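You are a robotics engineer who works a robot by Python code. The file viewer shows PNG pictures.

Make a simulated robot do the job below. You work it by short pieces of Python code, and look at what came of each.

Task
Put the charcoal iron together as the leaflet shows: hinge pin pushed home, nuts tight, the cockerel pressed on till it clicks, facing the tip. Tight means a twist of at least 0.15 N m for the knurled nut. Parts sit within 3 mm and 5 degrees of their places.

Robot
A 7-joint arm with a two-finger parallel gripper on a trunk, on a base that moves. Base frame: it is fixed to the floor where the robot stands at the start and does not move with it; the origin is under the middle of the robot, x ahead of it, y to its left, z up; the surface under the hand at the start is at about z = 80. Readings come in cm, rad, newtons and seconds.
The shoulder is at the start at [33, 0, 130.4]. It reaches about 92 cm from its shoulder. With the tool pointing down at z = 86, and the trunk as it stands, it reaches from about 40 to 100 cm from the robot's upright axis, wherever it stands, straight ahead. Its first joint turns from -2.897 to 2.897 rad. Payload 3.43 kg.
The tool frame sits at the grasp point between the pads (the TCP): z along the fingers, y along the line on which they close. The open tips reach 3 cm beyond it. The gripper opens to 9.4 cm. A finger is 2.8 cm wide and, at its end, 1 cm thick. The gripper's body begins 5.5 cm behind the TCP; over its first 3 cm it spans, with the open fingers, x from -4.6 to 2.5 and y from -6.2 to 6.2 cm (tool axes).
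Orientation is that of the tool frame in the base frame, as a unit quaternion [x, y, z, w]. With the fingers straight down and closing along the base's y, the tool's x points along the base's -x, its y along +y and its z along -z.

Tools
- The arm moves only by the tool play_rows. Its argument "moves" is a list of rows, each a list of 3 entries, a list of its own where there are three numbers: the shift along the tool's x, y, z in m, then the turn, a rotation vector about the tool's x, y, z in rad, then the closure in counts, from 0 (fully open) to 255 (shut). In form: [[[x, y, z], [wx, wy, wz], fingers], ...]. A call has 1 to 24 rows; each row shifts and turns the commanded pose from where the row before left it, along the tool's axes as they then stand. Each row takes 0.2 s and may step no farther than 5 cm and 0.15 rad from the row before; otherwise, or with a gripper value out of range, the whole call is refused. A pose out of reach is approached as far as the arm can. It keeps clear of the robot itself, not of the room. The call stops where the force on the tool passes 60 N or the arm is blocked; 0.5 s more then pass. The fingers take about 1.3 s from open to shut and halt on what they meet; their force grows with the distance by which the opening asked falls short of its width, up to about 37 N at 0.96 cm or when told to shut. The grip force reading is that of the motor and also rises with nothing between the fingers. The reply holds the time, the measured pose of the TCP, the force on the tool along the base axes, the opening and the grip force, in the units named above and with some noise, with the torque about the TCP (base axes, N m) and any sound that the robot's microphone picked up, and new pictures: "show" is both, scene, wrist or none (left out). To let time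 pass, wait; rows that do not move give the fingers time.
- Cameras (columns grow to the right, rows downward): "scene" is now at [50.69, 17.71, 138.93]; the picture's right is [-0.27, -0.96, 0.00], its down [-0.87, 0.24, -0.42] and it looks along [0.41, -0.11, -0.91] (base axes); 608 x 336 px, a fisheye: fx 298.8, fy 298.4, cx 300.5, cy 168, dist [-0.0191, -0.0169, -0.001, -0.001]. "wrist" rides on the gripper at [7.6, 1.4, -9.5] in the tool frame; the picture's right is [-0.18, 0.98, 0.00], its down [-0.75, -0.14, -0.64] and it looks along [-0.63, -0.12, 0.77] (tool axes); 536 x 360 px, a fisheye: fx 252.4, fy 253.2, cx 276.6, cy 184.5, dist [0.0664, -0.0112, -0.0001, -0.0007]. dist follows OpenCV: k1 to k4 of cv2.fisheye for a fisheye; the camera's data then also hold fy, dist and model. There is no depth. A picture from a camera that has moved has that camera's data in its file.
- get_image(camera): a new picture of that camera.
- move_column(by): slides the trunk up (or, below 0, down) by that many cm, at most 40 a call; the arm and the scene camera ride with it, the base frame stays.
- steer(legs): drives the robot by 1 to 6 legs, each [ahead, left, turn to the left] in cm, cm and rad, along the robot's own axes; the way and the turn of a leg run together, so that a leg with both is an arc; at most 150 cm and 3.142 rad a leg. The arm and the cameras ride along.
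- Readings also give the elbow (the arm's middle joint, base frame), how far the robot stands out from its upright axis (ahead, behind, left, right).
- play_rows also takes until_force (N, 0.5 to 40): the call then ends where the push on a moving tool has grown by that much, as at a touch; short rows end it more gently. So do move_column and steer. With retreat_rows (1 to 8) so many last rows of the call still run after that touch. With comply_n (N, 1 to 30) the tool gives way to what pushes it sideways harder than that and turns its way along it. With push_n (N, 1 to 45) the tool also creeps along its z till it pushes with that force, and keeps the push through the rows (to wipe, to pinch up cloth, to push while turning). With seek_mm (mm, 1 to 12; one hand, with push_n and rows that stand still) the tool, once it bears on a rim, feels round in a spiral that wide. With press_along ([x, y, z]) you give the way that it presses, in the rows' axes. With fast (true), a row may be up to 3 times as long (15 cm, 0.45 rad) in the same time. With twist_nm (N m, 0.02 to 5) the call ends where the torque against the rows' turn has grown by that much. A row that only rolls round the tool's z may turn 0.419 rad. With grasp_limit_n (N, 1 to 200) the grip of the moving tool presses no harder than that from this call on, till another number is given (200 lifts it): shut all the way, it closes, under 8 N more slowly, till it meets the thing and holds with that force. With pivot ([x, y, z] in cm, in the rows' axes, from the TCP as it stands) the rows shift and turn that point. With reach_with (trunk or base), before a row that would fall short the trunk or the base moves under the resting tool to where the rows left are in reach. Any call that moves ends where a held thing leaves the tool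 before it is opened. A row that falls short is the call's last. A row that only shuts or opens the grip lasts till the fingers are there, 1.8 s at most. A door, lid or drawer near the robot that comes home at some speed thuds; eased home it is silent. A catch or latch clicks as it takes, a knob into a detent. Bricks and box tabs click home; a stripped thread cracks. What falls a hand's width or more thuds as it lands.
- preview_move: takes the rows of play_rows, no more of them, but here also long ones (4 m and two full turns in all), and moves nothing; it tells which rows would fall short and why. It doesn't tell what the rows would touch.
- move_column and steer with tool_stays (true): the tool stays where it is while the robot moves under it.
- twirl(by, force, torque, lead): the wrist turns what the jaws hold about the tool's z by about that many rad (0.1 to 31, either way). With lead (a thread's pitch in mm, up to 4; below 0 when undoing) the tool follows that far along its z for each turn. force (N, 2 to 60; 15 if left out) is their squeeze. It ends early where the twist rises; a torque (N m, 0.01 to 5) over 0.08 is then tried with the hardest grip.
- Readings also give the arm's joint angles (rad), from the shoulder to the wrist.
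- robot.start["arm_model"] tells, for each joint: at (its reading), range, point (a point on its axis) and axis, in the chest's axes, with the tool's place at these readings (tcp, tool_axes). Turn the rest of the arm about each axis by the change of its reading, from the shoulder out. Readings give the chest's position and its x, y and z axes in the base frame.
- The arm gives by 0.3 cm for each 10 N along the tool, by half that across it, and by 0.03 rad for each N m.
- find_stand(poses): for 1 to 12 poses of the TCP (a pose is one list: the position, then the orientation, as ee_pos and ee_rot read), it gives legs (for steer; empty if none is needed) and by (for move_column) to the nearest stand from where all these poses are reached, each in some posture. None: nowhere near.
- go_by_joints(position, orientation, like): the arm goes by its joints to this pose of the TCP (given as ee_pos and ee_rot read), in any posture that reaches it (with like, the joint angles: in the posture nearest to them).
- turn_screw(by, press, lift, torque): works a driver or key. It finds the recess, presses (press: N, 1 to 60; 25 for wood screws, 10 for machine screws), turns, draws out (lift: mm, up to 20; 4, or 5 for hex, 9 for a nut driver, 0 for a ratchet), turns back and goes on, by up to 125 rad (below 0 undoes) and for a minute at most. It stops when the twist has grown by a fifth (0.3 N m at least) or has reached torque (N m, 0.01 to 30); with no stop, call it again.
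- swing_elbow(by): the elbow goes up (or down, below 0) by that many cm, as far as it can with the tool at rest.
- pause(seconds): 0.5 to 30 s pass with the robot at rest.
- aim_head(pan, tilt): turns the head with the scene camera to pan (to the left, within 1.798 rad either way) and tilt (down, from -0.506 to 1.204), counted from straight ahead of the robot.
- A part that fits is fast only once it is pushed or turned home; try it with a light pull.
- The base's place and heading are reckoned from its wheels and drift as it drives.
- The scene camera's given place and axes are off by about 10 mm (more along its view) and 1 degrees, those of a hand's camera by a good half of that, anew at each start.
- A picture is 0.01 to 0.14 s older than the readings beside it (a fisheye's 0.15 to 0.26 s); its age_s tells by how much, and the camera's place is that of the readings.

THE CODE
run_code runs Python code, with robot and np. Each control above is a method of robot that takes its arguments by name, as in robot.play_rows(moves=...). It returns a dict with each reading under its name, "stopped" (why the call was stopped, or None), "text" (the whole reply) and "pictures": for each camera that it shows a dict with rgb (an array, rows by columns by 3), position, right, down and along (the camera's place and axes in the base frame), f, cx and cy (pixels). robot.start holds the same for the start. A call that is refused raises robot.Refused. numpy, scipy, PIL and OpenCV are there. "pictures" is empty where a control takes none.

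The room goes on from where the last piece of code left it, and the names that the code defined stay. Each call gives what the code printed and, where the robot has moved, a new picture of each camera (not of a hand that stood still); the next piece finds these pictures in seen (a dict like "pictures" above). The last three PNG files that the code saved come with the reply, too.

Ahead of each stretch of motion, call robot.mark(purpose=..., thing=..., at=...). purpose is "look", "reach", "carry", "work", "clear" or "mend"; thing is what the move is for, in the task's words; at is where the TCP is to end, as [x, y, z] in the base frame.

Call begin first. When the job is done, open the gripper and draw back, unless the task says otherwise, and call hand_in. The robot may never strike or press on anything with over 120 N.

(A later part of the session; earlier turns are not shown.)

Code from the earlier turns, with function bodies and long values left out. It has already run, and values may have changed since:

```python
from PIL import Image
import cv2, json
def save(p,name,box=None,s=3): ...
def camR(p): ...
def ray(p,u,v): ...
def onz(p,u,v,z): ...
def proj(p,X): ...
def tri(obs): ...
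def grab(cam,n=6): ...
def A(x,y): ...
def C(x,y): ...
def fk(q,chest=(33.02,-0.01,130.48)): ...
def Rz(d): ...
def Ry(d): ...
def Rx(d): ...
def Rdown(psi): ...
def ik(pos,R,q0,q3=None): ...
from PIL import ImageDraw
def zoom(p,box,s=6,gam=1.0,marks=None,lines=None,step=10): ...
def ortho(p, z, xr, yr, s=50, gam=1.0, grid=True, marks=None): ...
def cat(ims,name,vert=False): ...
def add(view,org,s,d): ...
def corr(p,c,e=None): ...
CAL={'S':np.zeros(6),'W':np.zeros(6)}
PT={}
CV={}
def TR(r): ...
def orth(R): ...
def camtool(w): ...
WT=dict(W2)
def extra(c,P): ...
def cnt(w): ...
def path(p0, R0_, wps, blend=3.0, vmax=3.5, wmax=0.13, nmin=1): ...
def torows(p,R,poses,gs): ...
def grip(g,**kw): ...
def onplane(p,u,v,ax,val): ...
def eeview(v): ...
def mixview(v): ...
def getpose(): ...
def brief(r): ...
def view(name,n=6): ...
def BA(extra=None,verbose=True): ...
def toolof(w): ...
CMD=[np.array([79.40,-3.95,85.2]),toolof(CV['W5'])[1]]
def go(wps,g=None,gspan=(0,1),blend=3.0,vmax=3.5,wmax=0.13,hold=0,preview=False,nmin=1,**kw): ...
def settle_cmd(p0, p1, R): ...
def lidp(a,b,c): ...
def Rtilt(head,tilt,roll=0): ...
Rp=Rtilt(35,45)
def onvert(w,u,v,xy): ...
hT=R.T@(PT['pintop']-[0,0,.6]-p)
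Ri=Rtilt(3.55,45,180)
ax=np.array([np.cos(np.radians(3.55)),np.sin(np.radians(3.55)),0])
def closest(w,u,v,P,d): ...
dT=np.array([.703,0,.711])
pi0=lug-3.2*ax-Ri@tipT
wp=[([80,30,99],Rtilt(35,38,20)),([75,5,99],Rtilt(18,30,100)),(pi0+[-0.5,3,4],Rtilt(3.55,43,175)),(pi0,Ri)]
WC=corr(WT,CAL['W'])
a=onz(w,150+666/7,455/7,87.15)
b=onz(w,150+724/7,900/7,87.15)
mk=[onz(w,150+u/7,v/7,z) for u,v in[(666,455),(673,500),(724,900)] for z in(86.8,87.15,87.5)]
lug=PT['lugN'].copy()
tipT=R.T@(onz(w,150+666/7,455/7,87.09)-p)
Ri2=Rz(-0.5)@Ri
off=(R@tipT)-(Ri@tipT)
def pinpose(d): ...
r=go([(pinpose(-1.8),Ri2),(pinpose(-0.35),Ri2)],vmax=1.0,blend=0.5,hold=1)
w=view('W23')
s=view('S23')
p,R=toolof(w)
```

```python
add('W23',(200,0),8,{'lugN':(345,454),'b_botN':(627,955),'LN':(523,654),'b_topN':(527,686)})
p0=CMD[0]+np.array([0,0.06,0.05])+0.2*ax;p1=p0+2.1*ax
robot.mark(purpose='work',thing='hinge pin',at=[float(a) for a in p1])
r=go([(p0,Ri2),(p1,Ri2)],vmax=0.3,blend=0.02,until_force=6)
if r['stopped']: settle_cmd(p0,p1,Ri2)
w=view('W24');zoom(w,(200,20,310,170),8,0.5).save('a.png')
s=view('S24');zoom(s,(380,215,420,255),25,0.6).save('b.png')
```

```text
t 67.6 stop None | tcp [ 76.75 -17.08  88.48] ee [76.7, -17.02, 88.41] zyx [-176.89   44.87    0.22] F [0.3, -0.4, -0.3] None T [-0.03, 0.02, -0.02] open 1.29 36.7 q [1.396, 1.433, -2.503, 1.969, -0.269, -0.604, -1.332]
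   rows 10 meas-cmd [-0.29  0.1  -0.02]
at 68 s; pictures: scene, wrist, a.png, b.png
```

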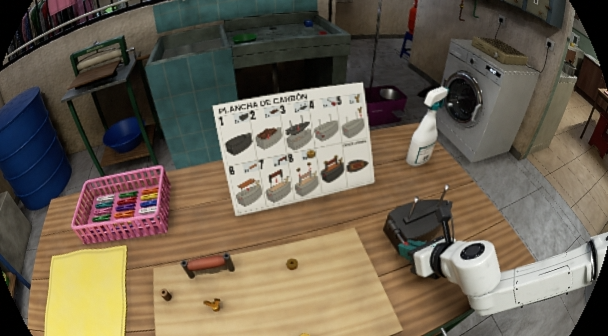

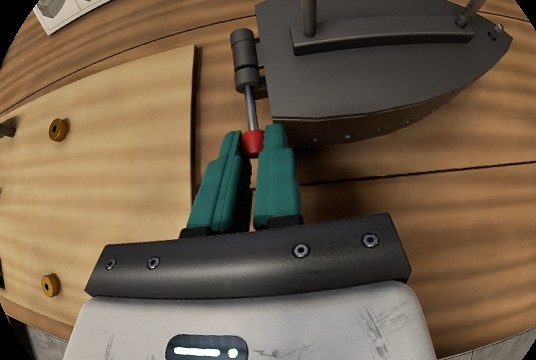

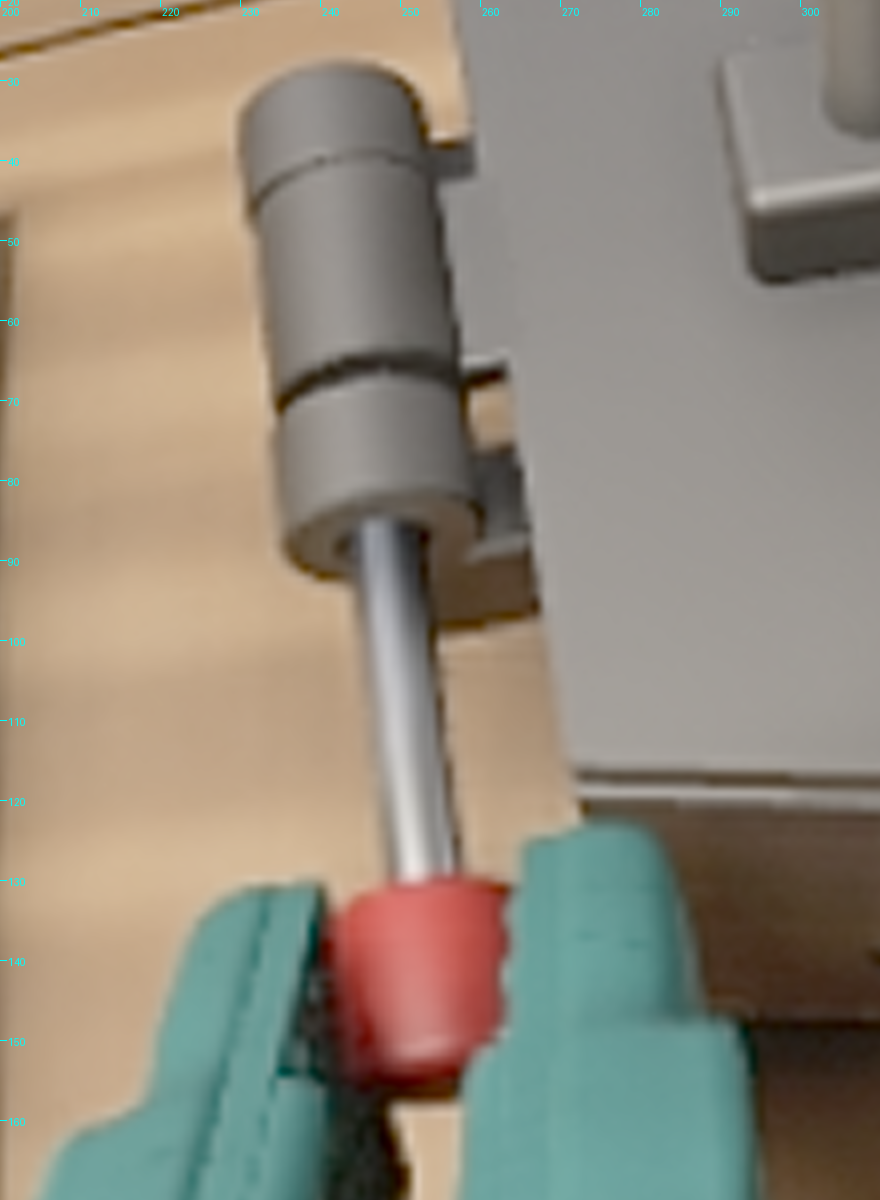

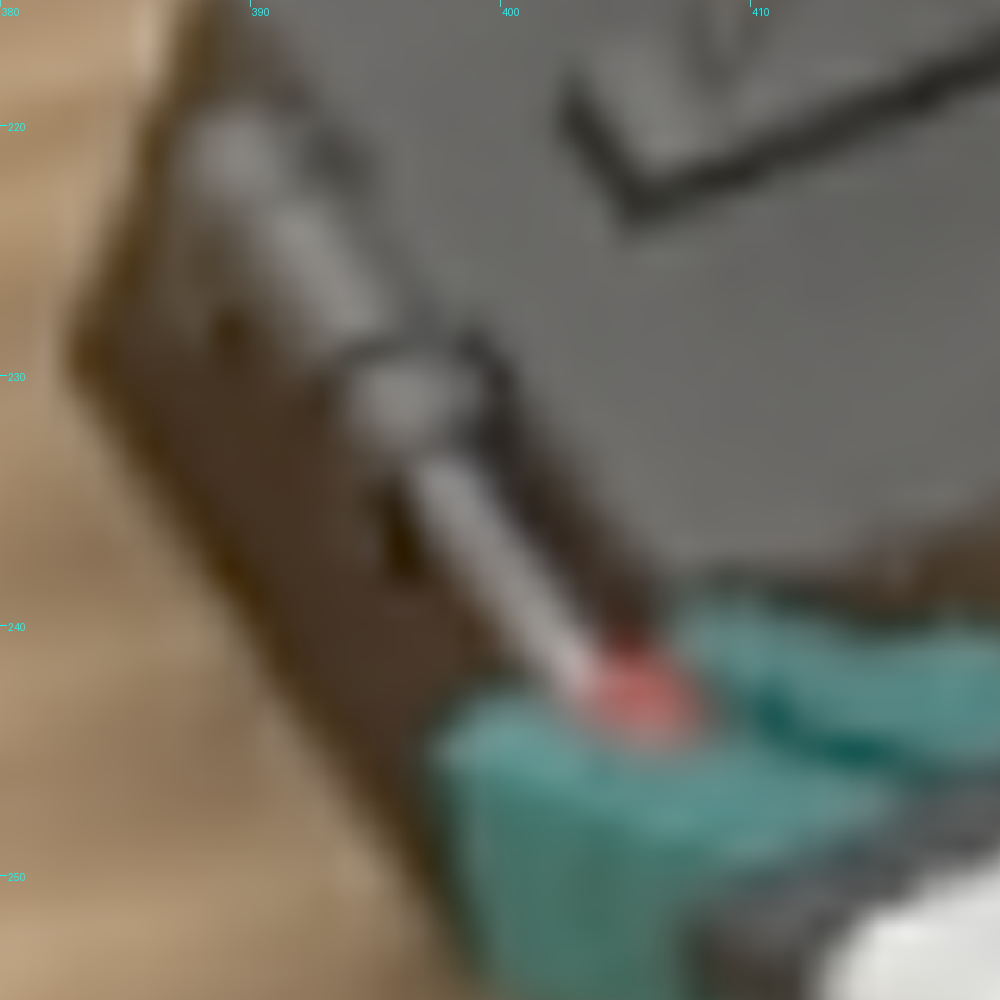

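```python
add('W24',(200,20),8,{'LN':(574,771),'b_topN':(579,806)})
pb=CMD[0]-2.4*ax
robot.mark(purpose='work',thing='hinge pin',at=[float(a) for a in pb])
r=grip(cnt(2.3))
r=go([(pb+[0,0,-0.1],Ri2)],vmax=1.5)
w=view('W25');zoom(w,(200,0,310,150),8,0.5).save('a.png')
```

```text
t 68.6 stop None | tcp [ 76.76 -17.07  88.44] ee [76.71, -17.01, 88.37] zyx [-176.89   44.86    0.2 ] F [0.6, 1.0, 0.9] [-0.15, -0.39, 0.13] T [-0.02, -0.02, 0.01] open 2.3 0.0 q [1.396, 1.431, -2.503, 1.967, -0.269, -0.604, -1.332]
t 69.7 stop None | tcp [ 74.41 -17.14  88.34] ee [74.39, -17.15, 88.32] zyx [-177.     44.79    0.13] F [0.1, -0.3, 0.3] None T [-0.01, 0.01, 0.01] open 2.3 0.1 q [1.45, 1.431, -2.532, 2.011, -0.316, -0.616, -1.333]
   rows 4 meas-cmd [-0.23  0.19 -0.06]
at 70 s; pictures: scene, wrist, a.png
```

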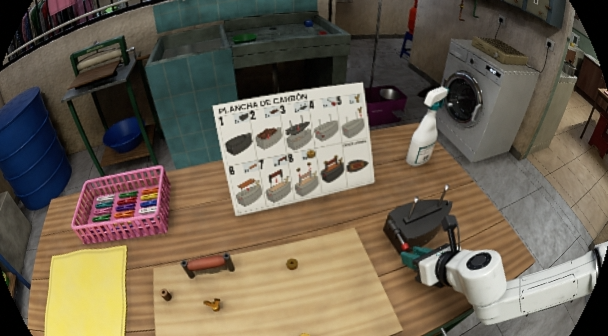

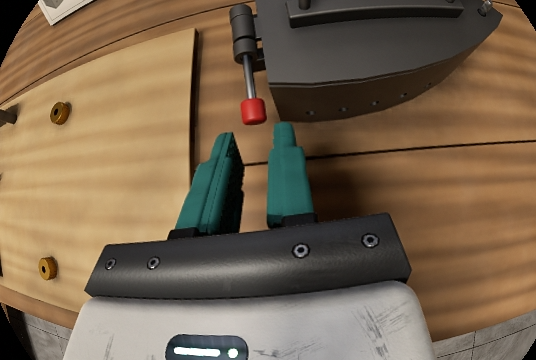

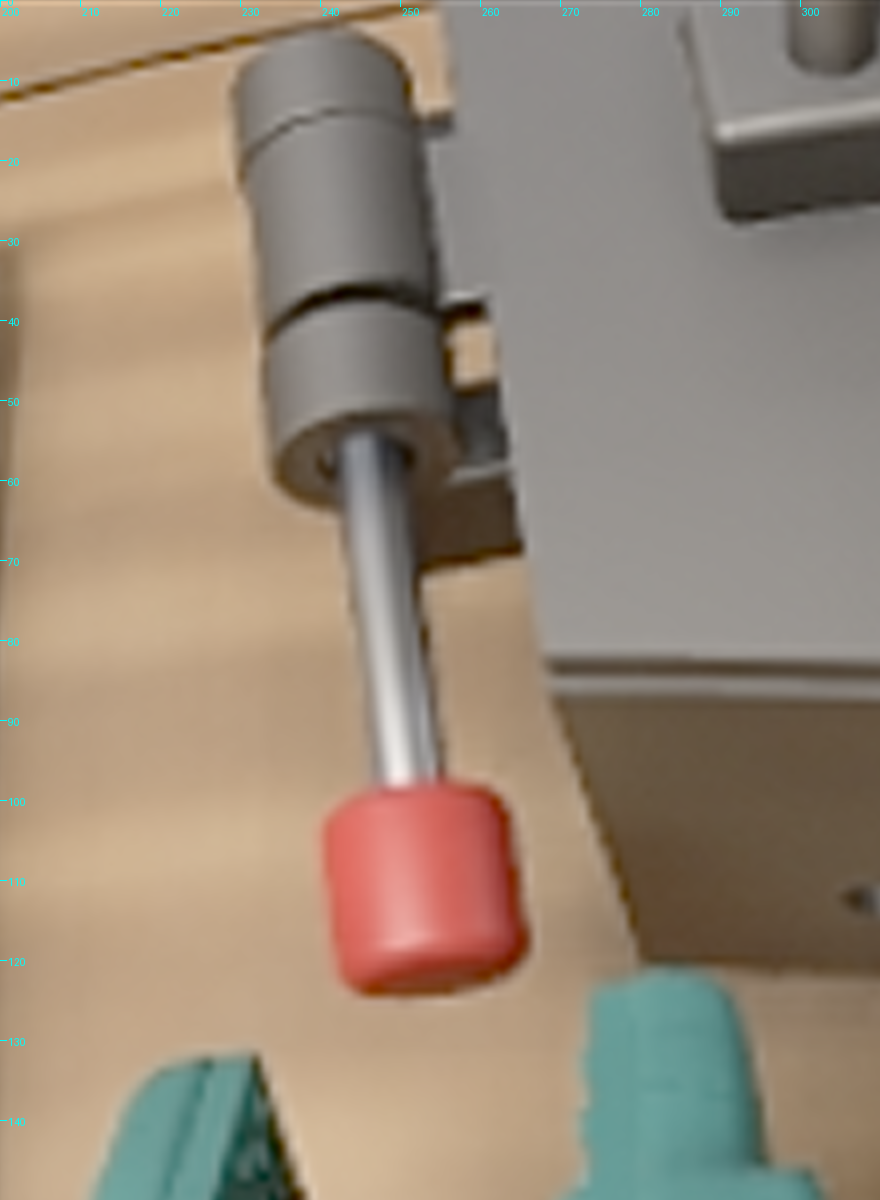

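```python
p0=CMD[0]+np.array([0,0.3,-0.1])
r=go([(p0,Ri2)],g=255,gspan=(0,0.3),nmin=3,hold=1)
w=view('W26');zoom(w,(200,0,310,170),7,0.5).save('a.png')
```

```text
t 71.3 stop None | tcp [ 74.5  -16.95  88.18] ee [74.52, -17.05, 88.13] zyx [-177.01   44.87    0.15] F [-0.6, -0.1, 0.8] None T [0.01, 0.0, 0.02] open 0.0 27.4 q [1.447, 1.428, -2.534, 2.012, -0.318, -0.621, -1.333]
   rows 4 meas-cmd [-0.14  0.08 -0.12]
at 71 s; pictures: scene, wrist, a.png
```

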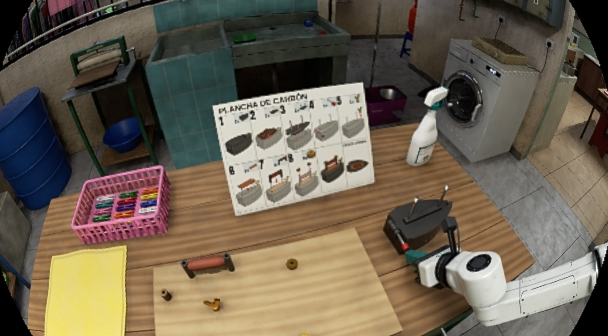

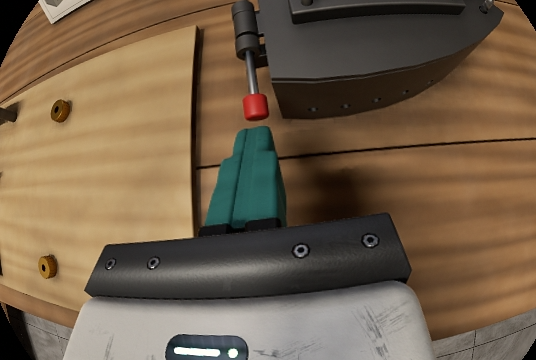

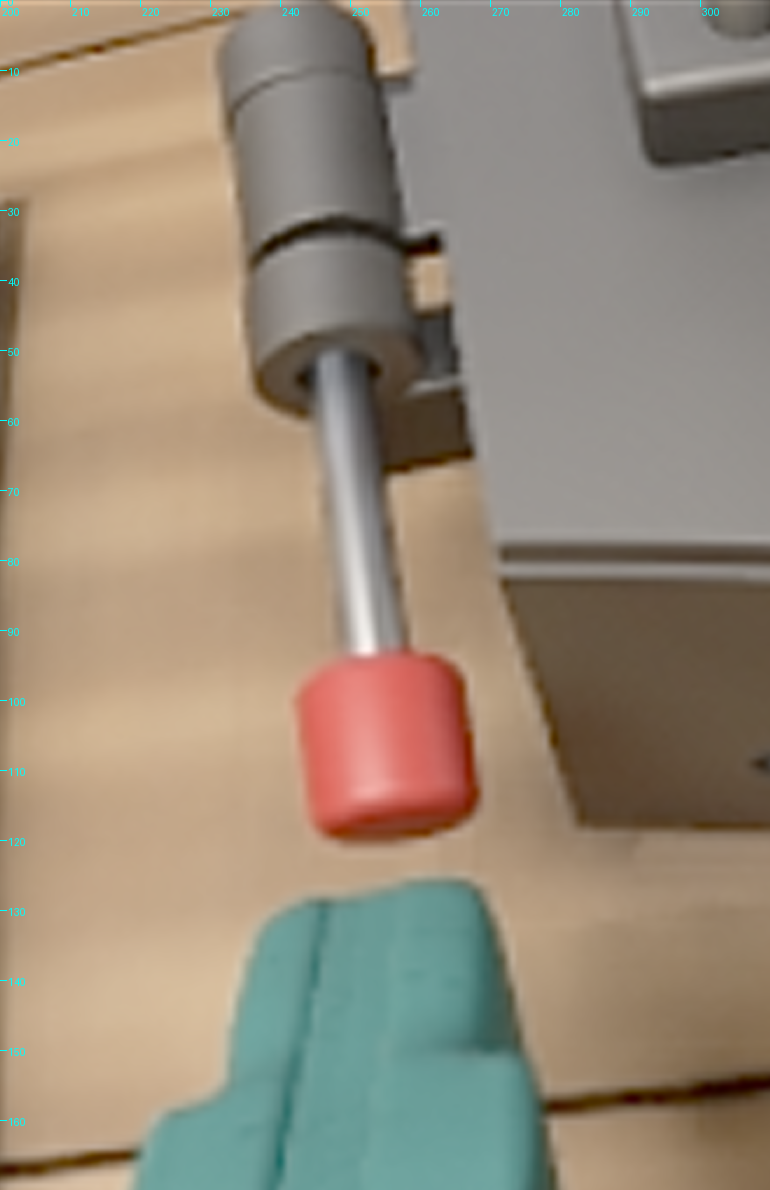

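```python
p0=CMD[0].copy();p1=p0+4.1*ax+[0,0.03,0.05]
robot.mark(purpose='work',thing='hinge pin',at=[float(a) for a in p1])
r=go([(p1,Ri2)],vmax=0.25,until_force=8)
if r['stopped']: settle_cmd(p0,p1,Ri2)
w=view('W27');zoom(w,(200,30,320,190),7,0.5,marks=[PT['lugN'],PT['b_topN'],PT['b_botN']]).save('a.png')
s=view('S27');zoom(s,(380,215,420,255),25,0.6).save('b.png')
```

```text
t 75.5 stop None | tcp [ 78.32 -16.66  88.25] ee [78.19, -16.63, 88.27] zyx [-177.1    44.67   -0.01] F [-5.2, -0.4, -0.7] None T [-0.06, 0.05, 0.03] open 0.0 28.0 q [1.351, 1.431, -2.491, 1.939, -0.239, -0.602, -1.321]
   rows 19 meas-cmd [-0.41  0.09 -0.1 ]
at 76 s; pictures: scene, wrist, a.png, b.png
```

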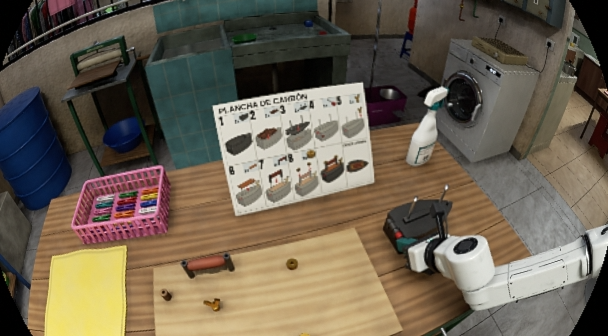

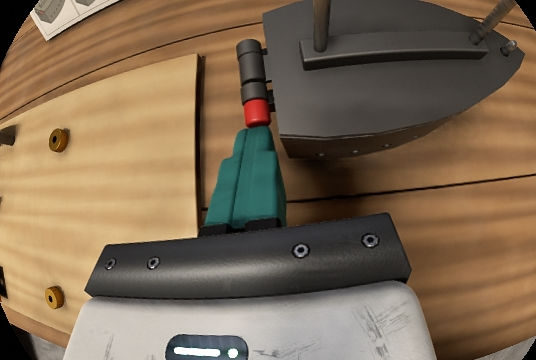

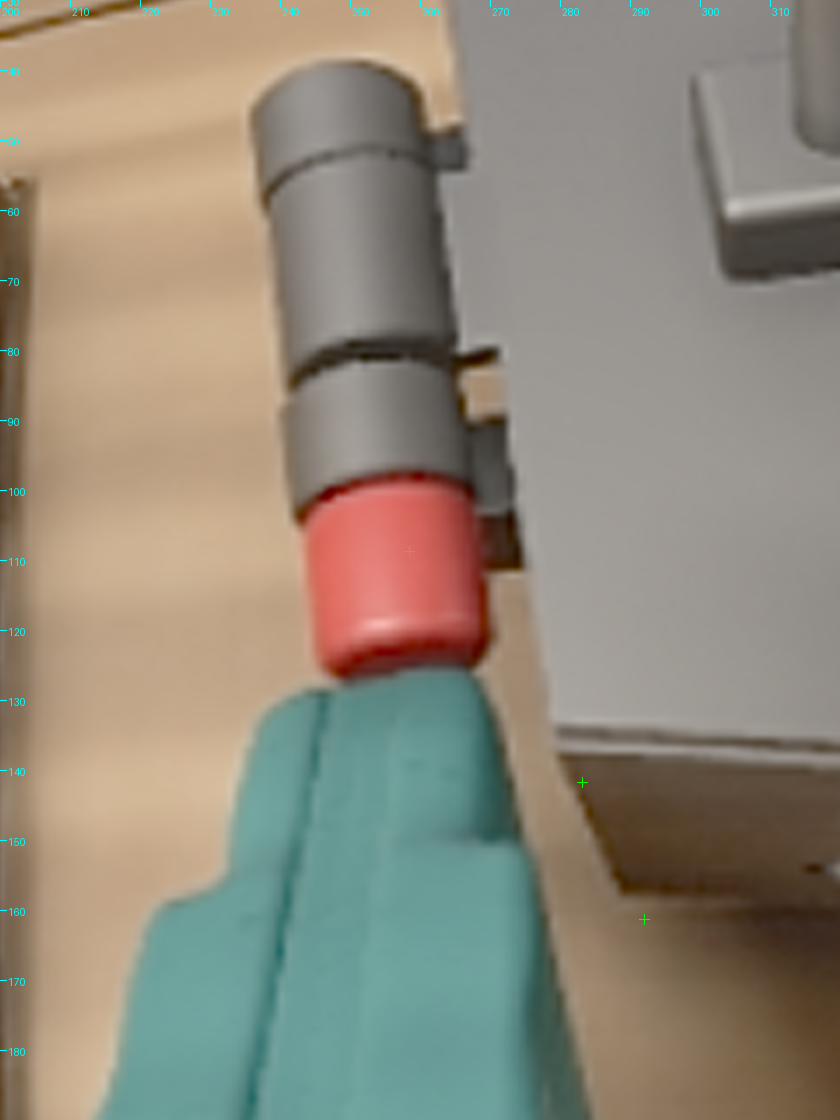

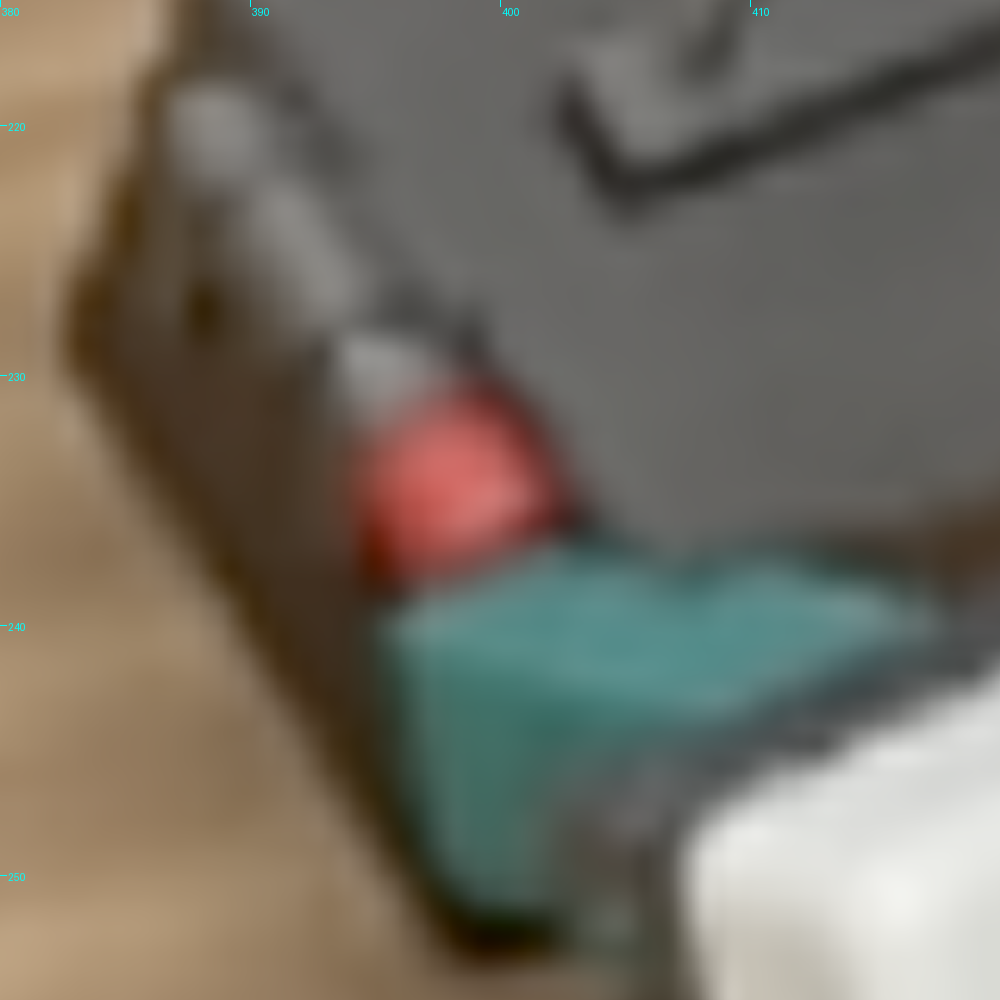

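```python
print(onz(CV['S0'],219.6,179.6,81.05),onz(CV['S16'],175+488/12,245+748/12,81.05))
print('head',tri([(CV['W18'],36,57),(CV['S0'],220.2,169.9),(CV['S16'],175+492/12,245+647/12),(CV['W0'],360+1292/8,20+757/8)]))
print('tail',tri([(CV['W18'],93.5,49.5),(CV['S0'],209.8,172.9),(CV['S16'],175+360/12,245+675/12),(CV['W0'],360+1338/8,20+748/8)]))
cat([zoom(CV['W19'],(0,0,80,100),9,0.6),zoom(CV['W11'],(260,190,295,235),20,0.6)],'a.png')
```

```text
[79.69976664 27.63532411 81.05      ] [79.65944498 27.60365445 81.05      ]
head (array([79.53078877, 26.36773111, 85.76227241]), [array([-1.8, -0.9]), array([-0.3, -0. ]), array([-0.2,  0. ]), array([-0.1,  0.2])])
tail (array([79.59727037, 28.84168834, 85.4702356 ]), [array([-3.3, -2.1]), array([-0.7,  0.2]), array([0., 0.]), array([-0.1,  0.5])])
at 76 s; pictures: a.png
```

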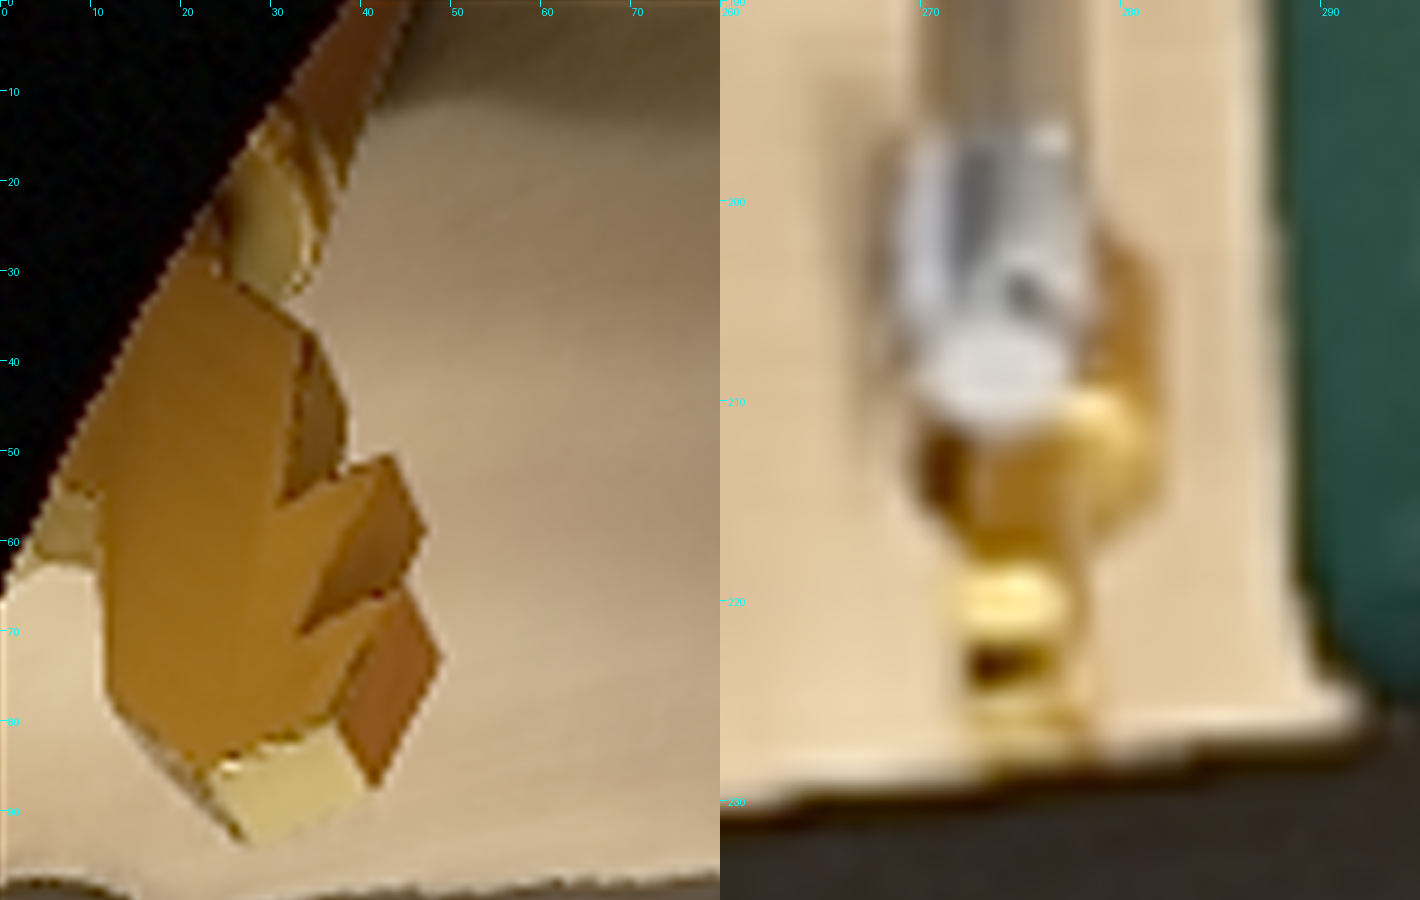

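```python
def planeview(p,O,U,Vv,ur,vr,s=100,gam=0.7):
    us=ur[0]+np.arange(int((ur[1]-ur[0])*s))/s;vs=vr[1]-np.arange(int((vr[1]-vr[0])*s))/s
    X=np.array(O)+us[None,:,None]*np.array(U)+vs[:,None,None]*np.array(Vv);uv=proj(p,X).astype(np.float32)
    a=np.clip(np.asarray(p['rgb'],float)/255,0,1)**gam*255
    im=Image.fromarray(np.clip(cv2.remap(a.astype(np.float32),uv[...,0],uv[...,1],cv2.INTER_CUBIC),0,255).astype(np.uint8));d=ImageDraw.Draw(im)
    for v in range(int(np.ceil(vr[0])),int(vr[1])+1):
        d.text((2,(vr[1]-v)*s-4),str(v),fill='cyan')
        for u in range(int(np.ceil(ur[0])),int(ur[1])+1):
            x=(u-ur[0])*s;y=(vr[1]-v)*s;d.ellipse([x-1,y-1,x+1,y+1],fill='cyan');d.text((x,2),str(u),fill='cyan')
    return im
cat([planeview(CV[k],[79.3,27.6,0],[-.03,-1,0],[0,0,1],(-3,3),(80.5,87),110) for k in('W18','W19')],'b.png')
robot.mark(purpose='clear',thing='hinge pin',at=[74.5,-16.5,91])
r=go([(CMD[0]-3*ax,Ri2),([74.0,-14,94],Rtilt(3,38,170))],g=cnt(2))
robot.mark(purpose='reach',thing='cockerel',at=[79.6,27.6,86.5])
CMD[0]=CMD[0]+[-.15,.08,-.03]
r=go([([77,12,97],Rtilt(3,12,115)),([79.6,27,95],Rdown(88.5)),([79.6,27.6,91],Rdown(88.5))],g=cnt(3.2),hold=2)
w=view('W28');zoom(w,(200,60,310,170),10,0.6).save('a.png')
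```

```text
t 77.0 stop None | tcp [ 73.77 -13.93  93.96] ee [73.7, -13.85, 94.03] zyx [170.39  37.11  -7.55] F [-0.2, 1.1, -0.8] None T [0.0, 0.03, 0.01] open 1.96 0.0 q [1.391, 1.569, -2.454, 2.258, 0.044, -0.771, -1.33]
   rows 5 meas-cmd [-0.23  0.07 -0.04]
t 81.0 stop None | tcp [79.5  27.58 90.9 ] ee [79.47, 27.59, 90.93] zyx [88.7   0.25 -0.05] F [-0.2, 0.2, 0.4] [0.26, 0.16, 0.15] T [0.0, 0.01, -0.03] open 3.06 0.1 q [0.229, 1.145, -1.677, 1.67, 1.134, -1.518, -0.07]
   rows 18 meas-cmd [-0.1  -0.02 -0.1 ]
at 81 s; pictures: scene, wrist, b.png, a.png
```

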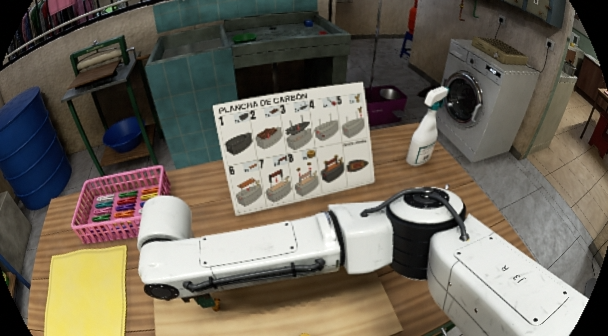

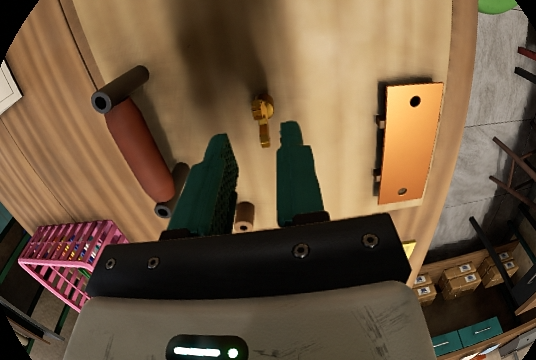

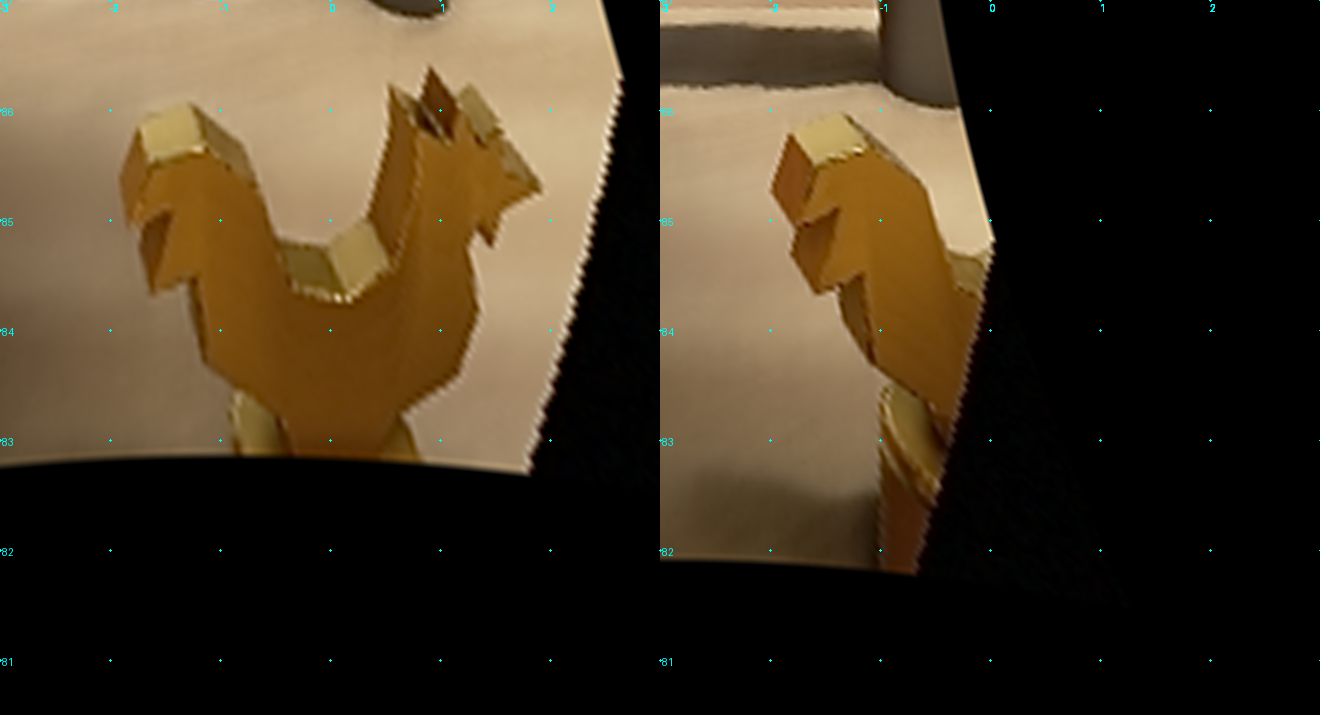

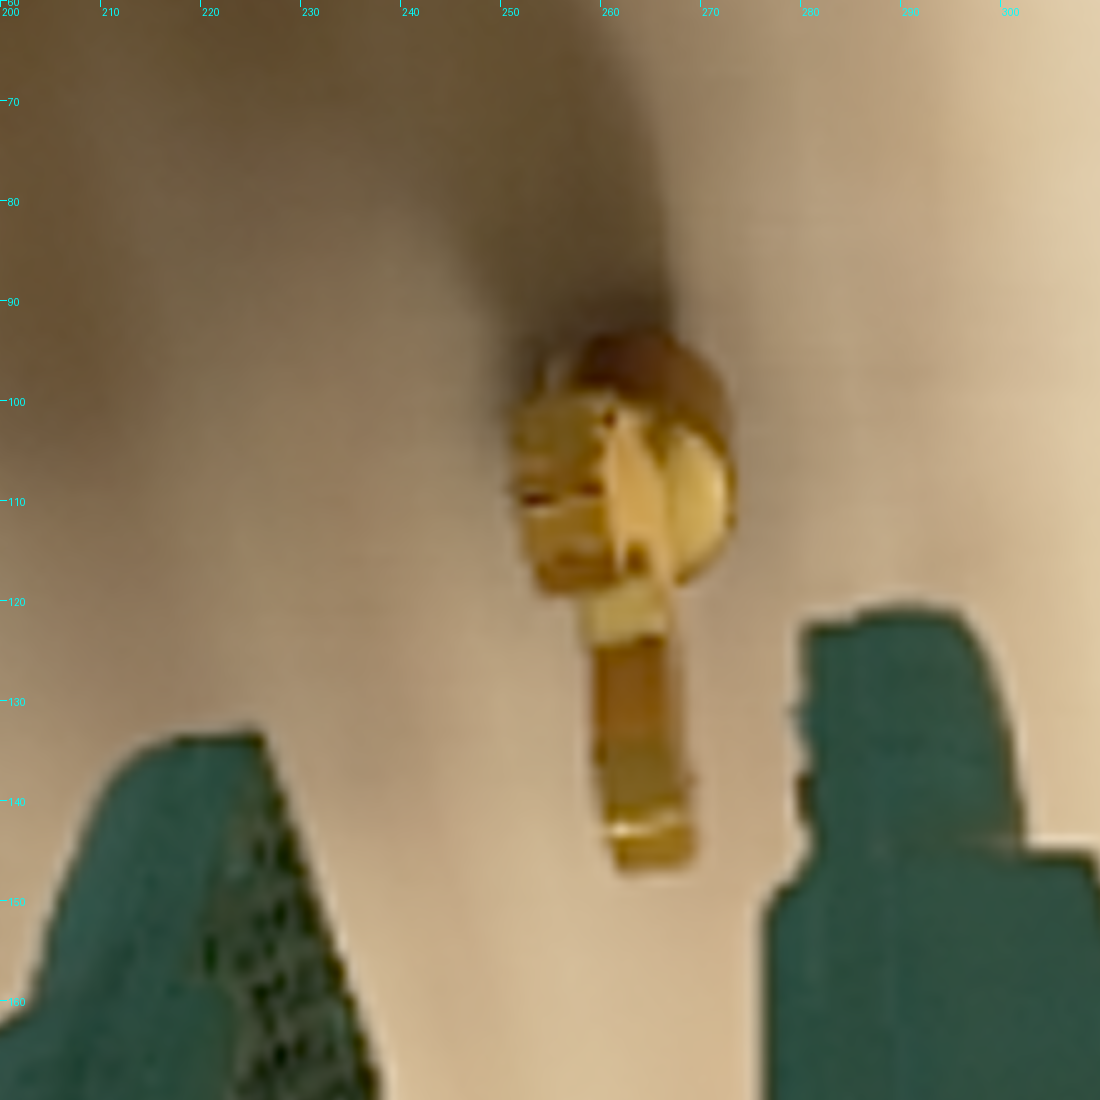

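```python
w=CV['W28']
cat([zoom(w,(80,55,260,240),5,0.6,marks=[PT['hL'],PT['hR'],PT['holdtop']]),zoom(w,(360,70,460,220),6.2,0.7,marks=[PT['shR']])],'a.png')
cat([ortho(w,z,(77.5,82),(25,31),120,0.6) for z in (82.85,85.7)],'b.png')
```

```text
at 81 s; pictures: a.png, b.png
```

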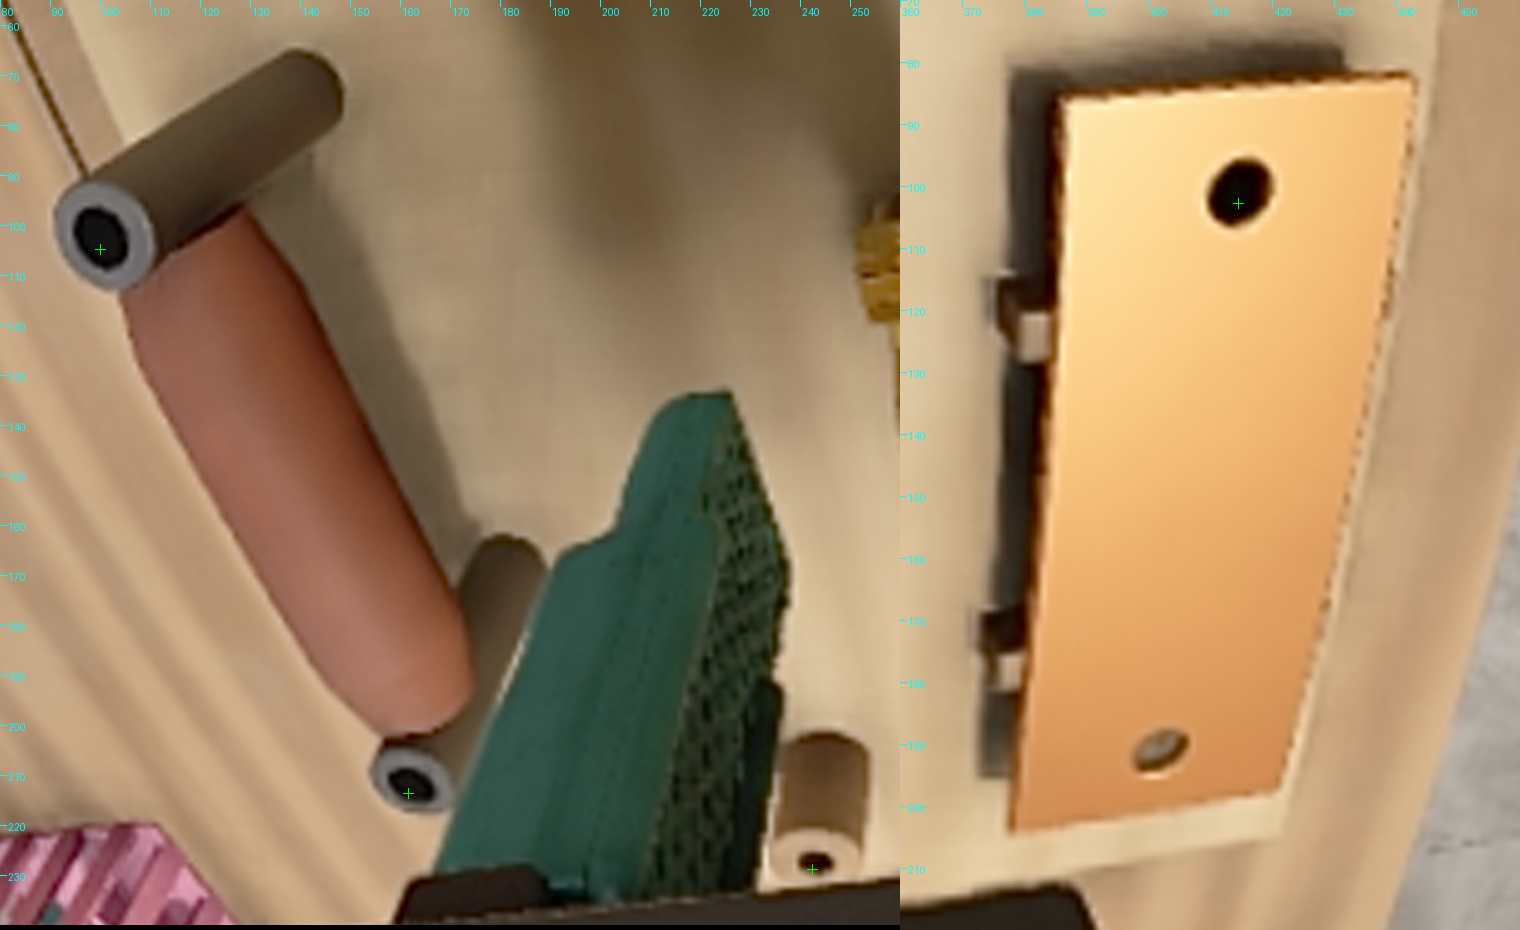

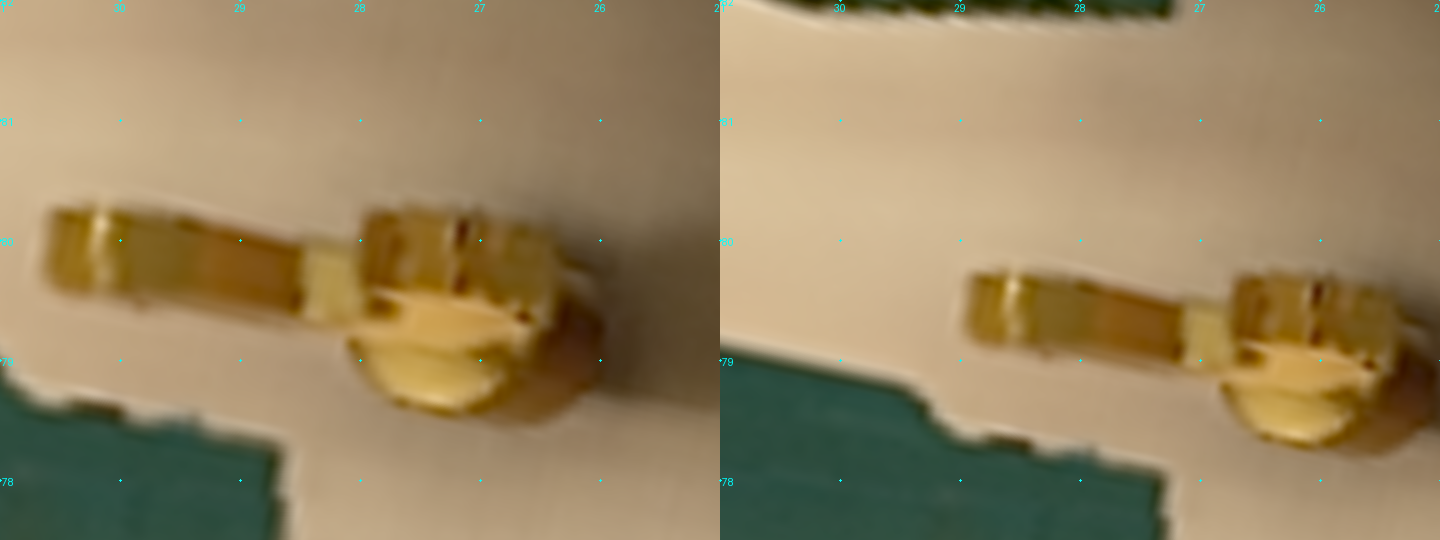

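```python
add('W28',(80,55),5,{'hR':(101,237),'hL':(408,785),'holdtop':(815,862)})
add('W28',(360-900/6.2,70),6.2,{'shR':(1240,192),'shL':(1161,751)})
robot.mark(purpose='reach',thing='cockerel',at=[79.48,27.32,87.15])
r=go([([79.48,27.32,87.2],Rdown(89.1))],vmax=1.5,g=cnt(2.2),hold=1)
w=view('W29');
cat([zoom(w,(210,80,300,190),7,0.6),ortho(w,85.7,(77.5,82),(25,31),120,0.6)],'a.png');print(toolof(w)[0])
```

```text
t 82.8 stop None | tcp [79.47 27.22 86.92] ee [79.49, 27.21, 86.91] zyx [89.19  0.17  0.09] F [0.2, 0.9, -0.3] None T [0.03, 0.04, 0.03] open 2.1 0.1 q [0.225, 1.091, -1.716, 1.604, 1.084, -1.461, -0.113]
   rows 6 meas-cmd [-0.01 -0.1  -0.28]
[79.46798236 27.21971979 86.91688172]
at 83 s; pictures: scene, wrist, a.png
```

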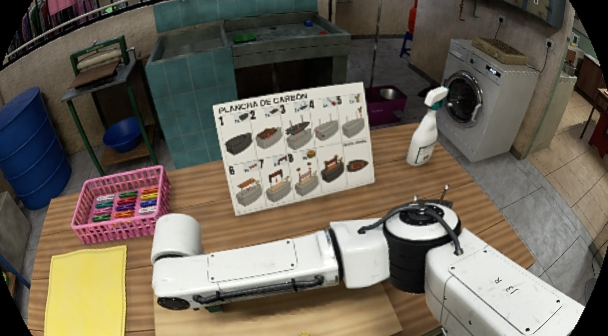

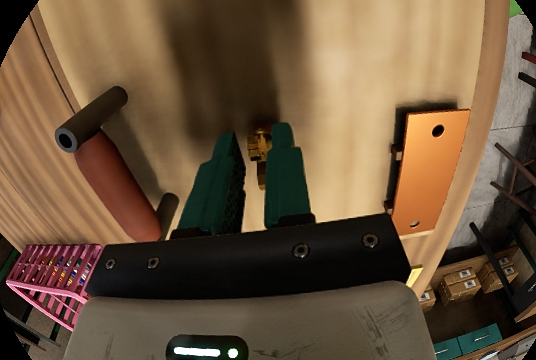

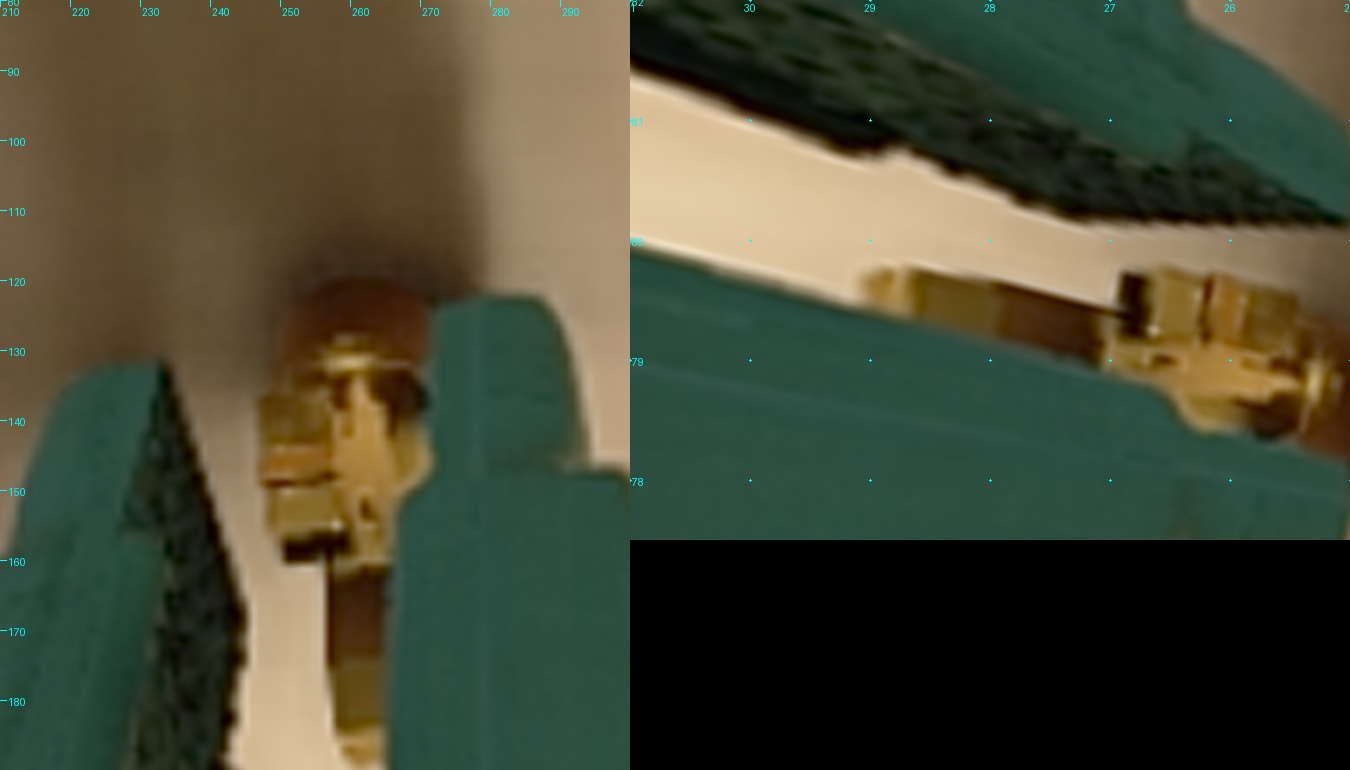

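```python
r=go([(CMD[0]+[-0.02,0.08,0.2],CMD[1])],nmin=1)
r=grip(255)
w=view('W30');
cat([zoom(w,(210,90,300,190),9,0.5),zoom(CV['W29'],(45,120,90,165),8,0.6,marks=[PT['hR']]),zoom(CV['W29'],(390,100,480,245),5,0.6,marks=[PT['shR']])],'a.png');print(toolof(w)[0])
```

```text
t 83.4 stop None | tcp [79.49 27.42 87.13] ee [79.52, 27.38, 87.15] zyx [89.04  0.16  0.17] F [0.5, 0.8, -0.2] None T [0.04, 0.0, -0.01] open 2.1 0.0 q [0.222, 1.094, -1.712, 1.606, 1.087, -1.466, -0.11]
   rows 1 meas-cmd [ 0.03  0.02 -0.27]
t 84.4 stop None | tcp [79.5  27.43 87.09] ee [79.53, 27.39, 87.11] zyx [89.04  0.17  0.19] F [-0.7, -0.5, 0.6] [-0.24, -0.06, -0.06] T [-0.02, 0.03, -0.01] open 0.49 37.0 q [0.222, 1.093, -1.712, 1.604, 1.087, -1.464, -0.112]
[79.4965135  27.42508054 87.08890092]
at 84 s; pictures: scene, wrist, a.png
```

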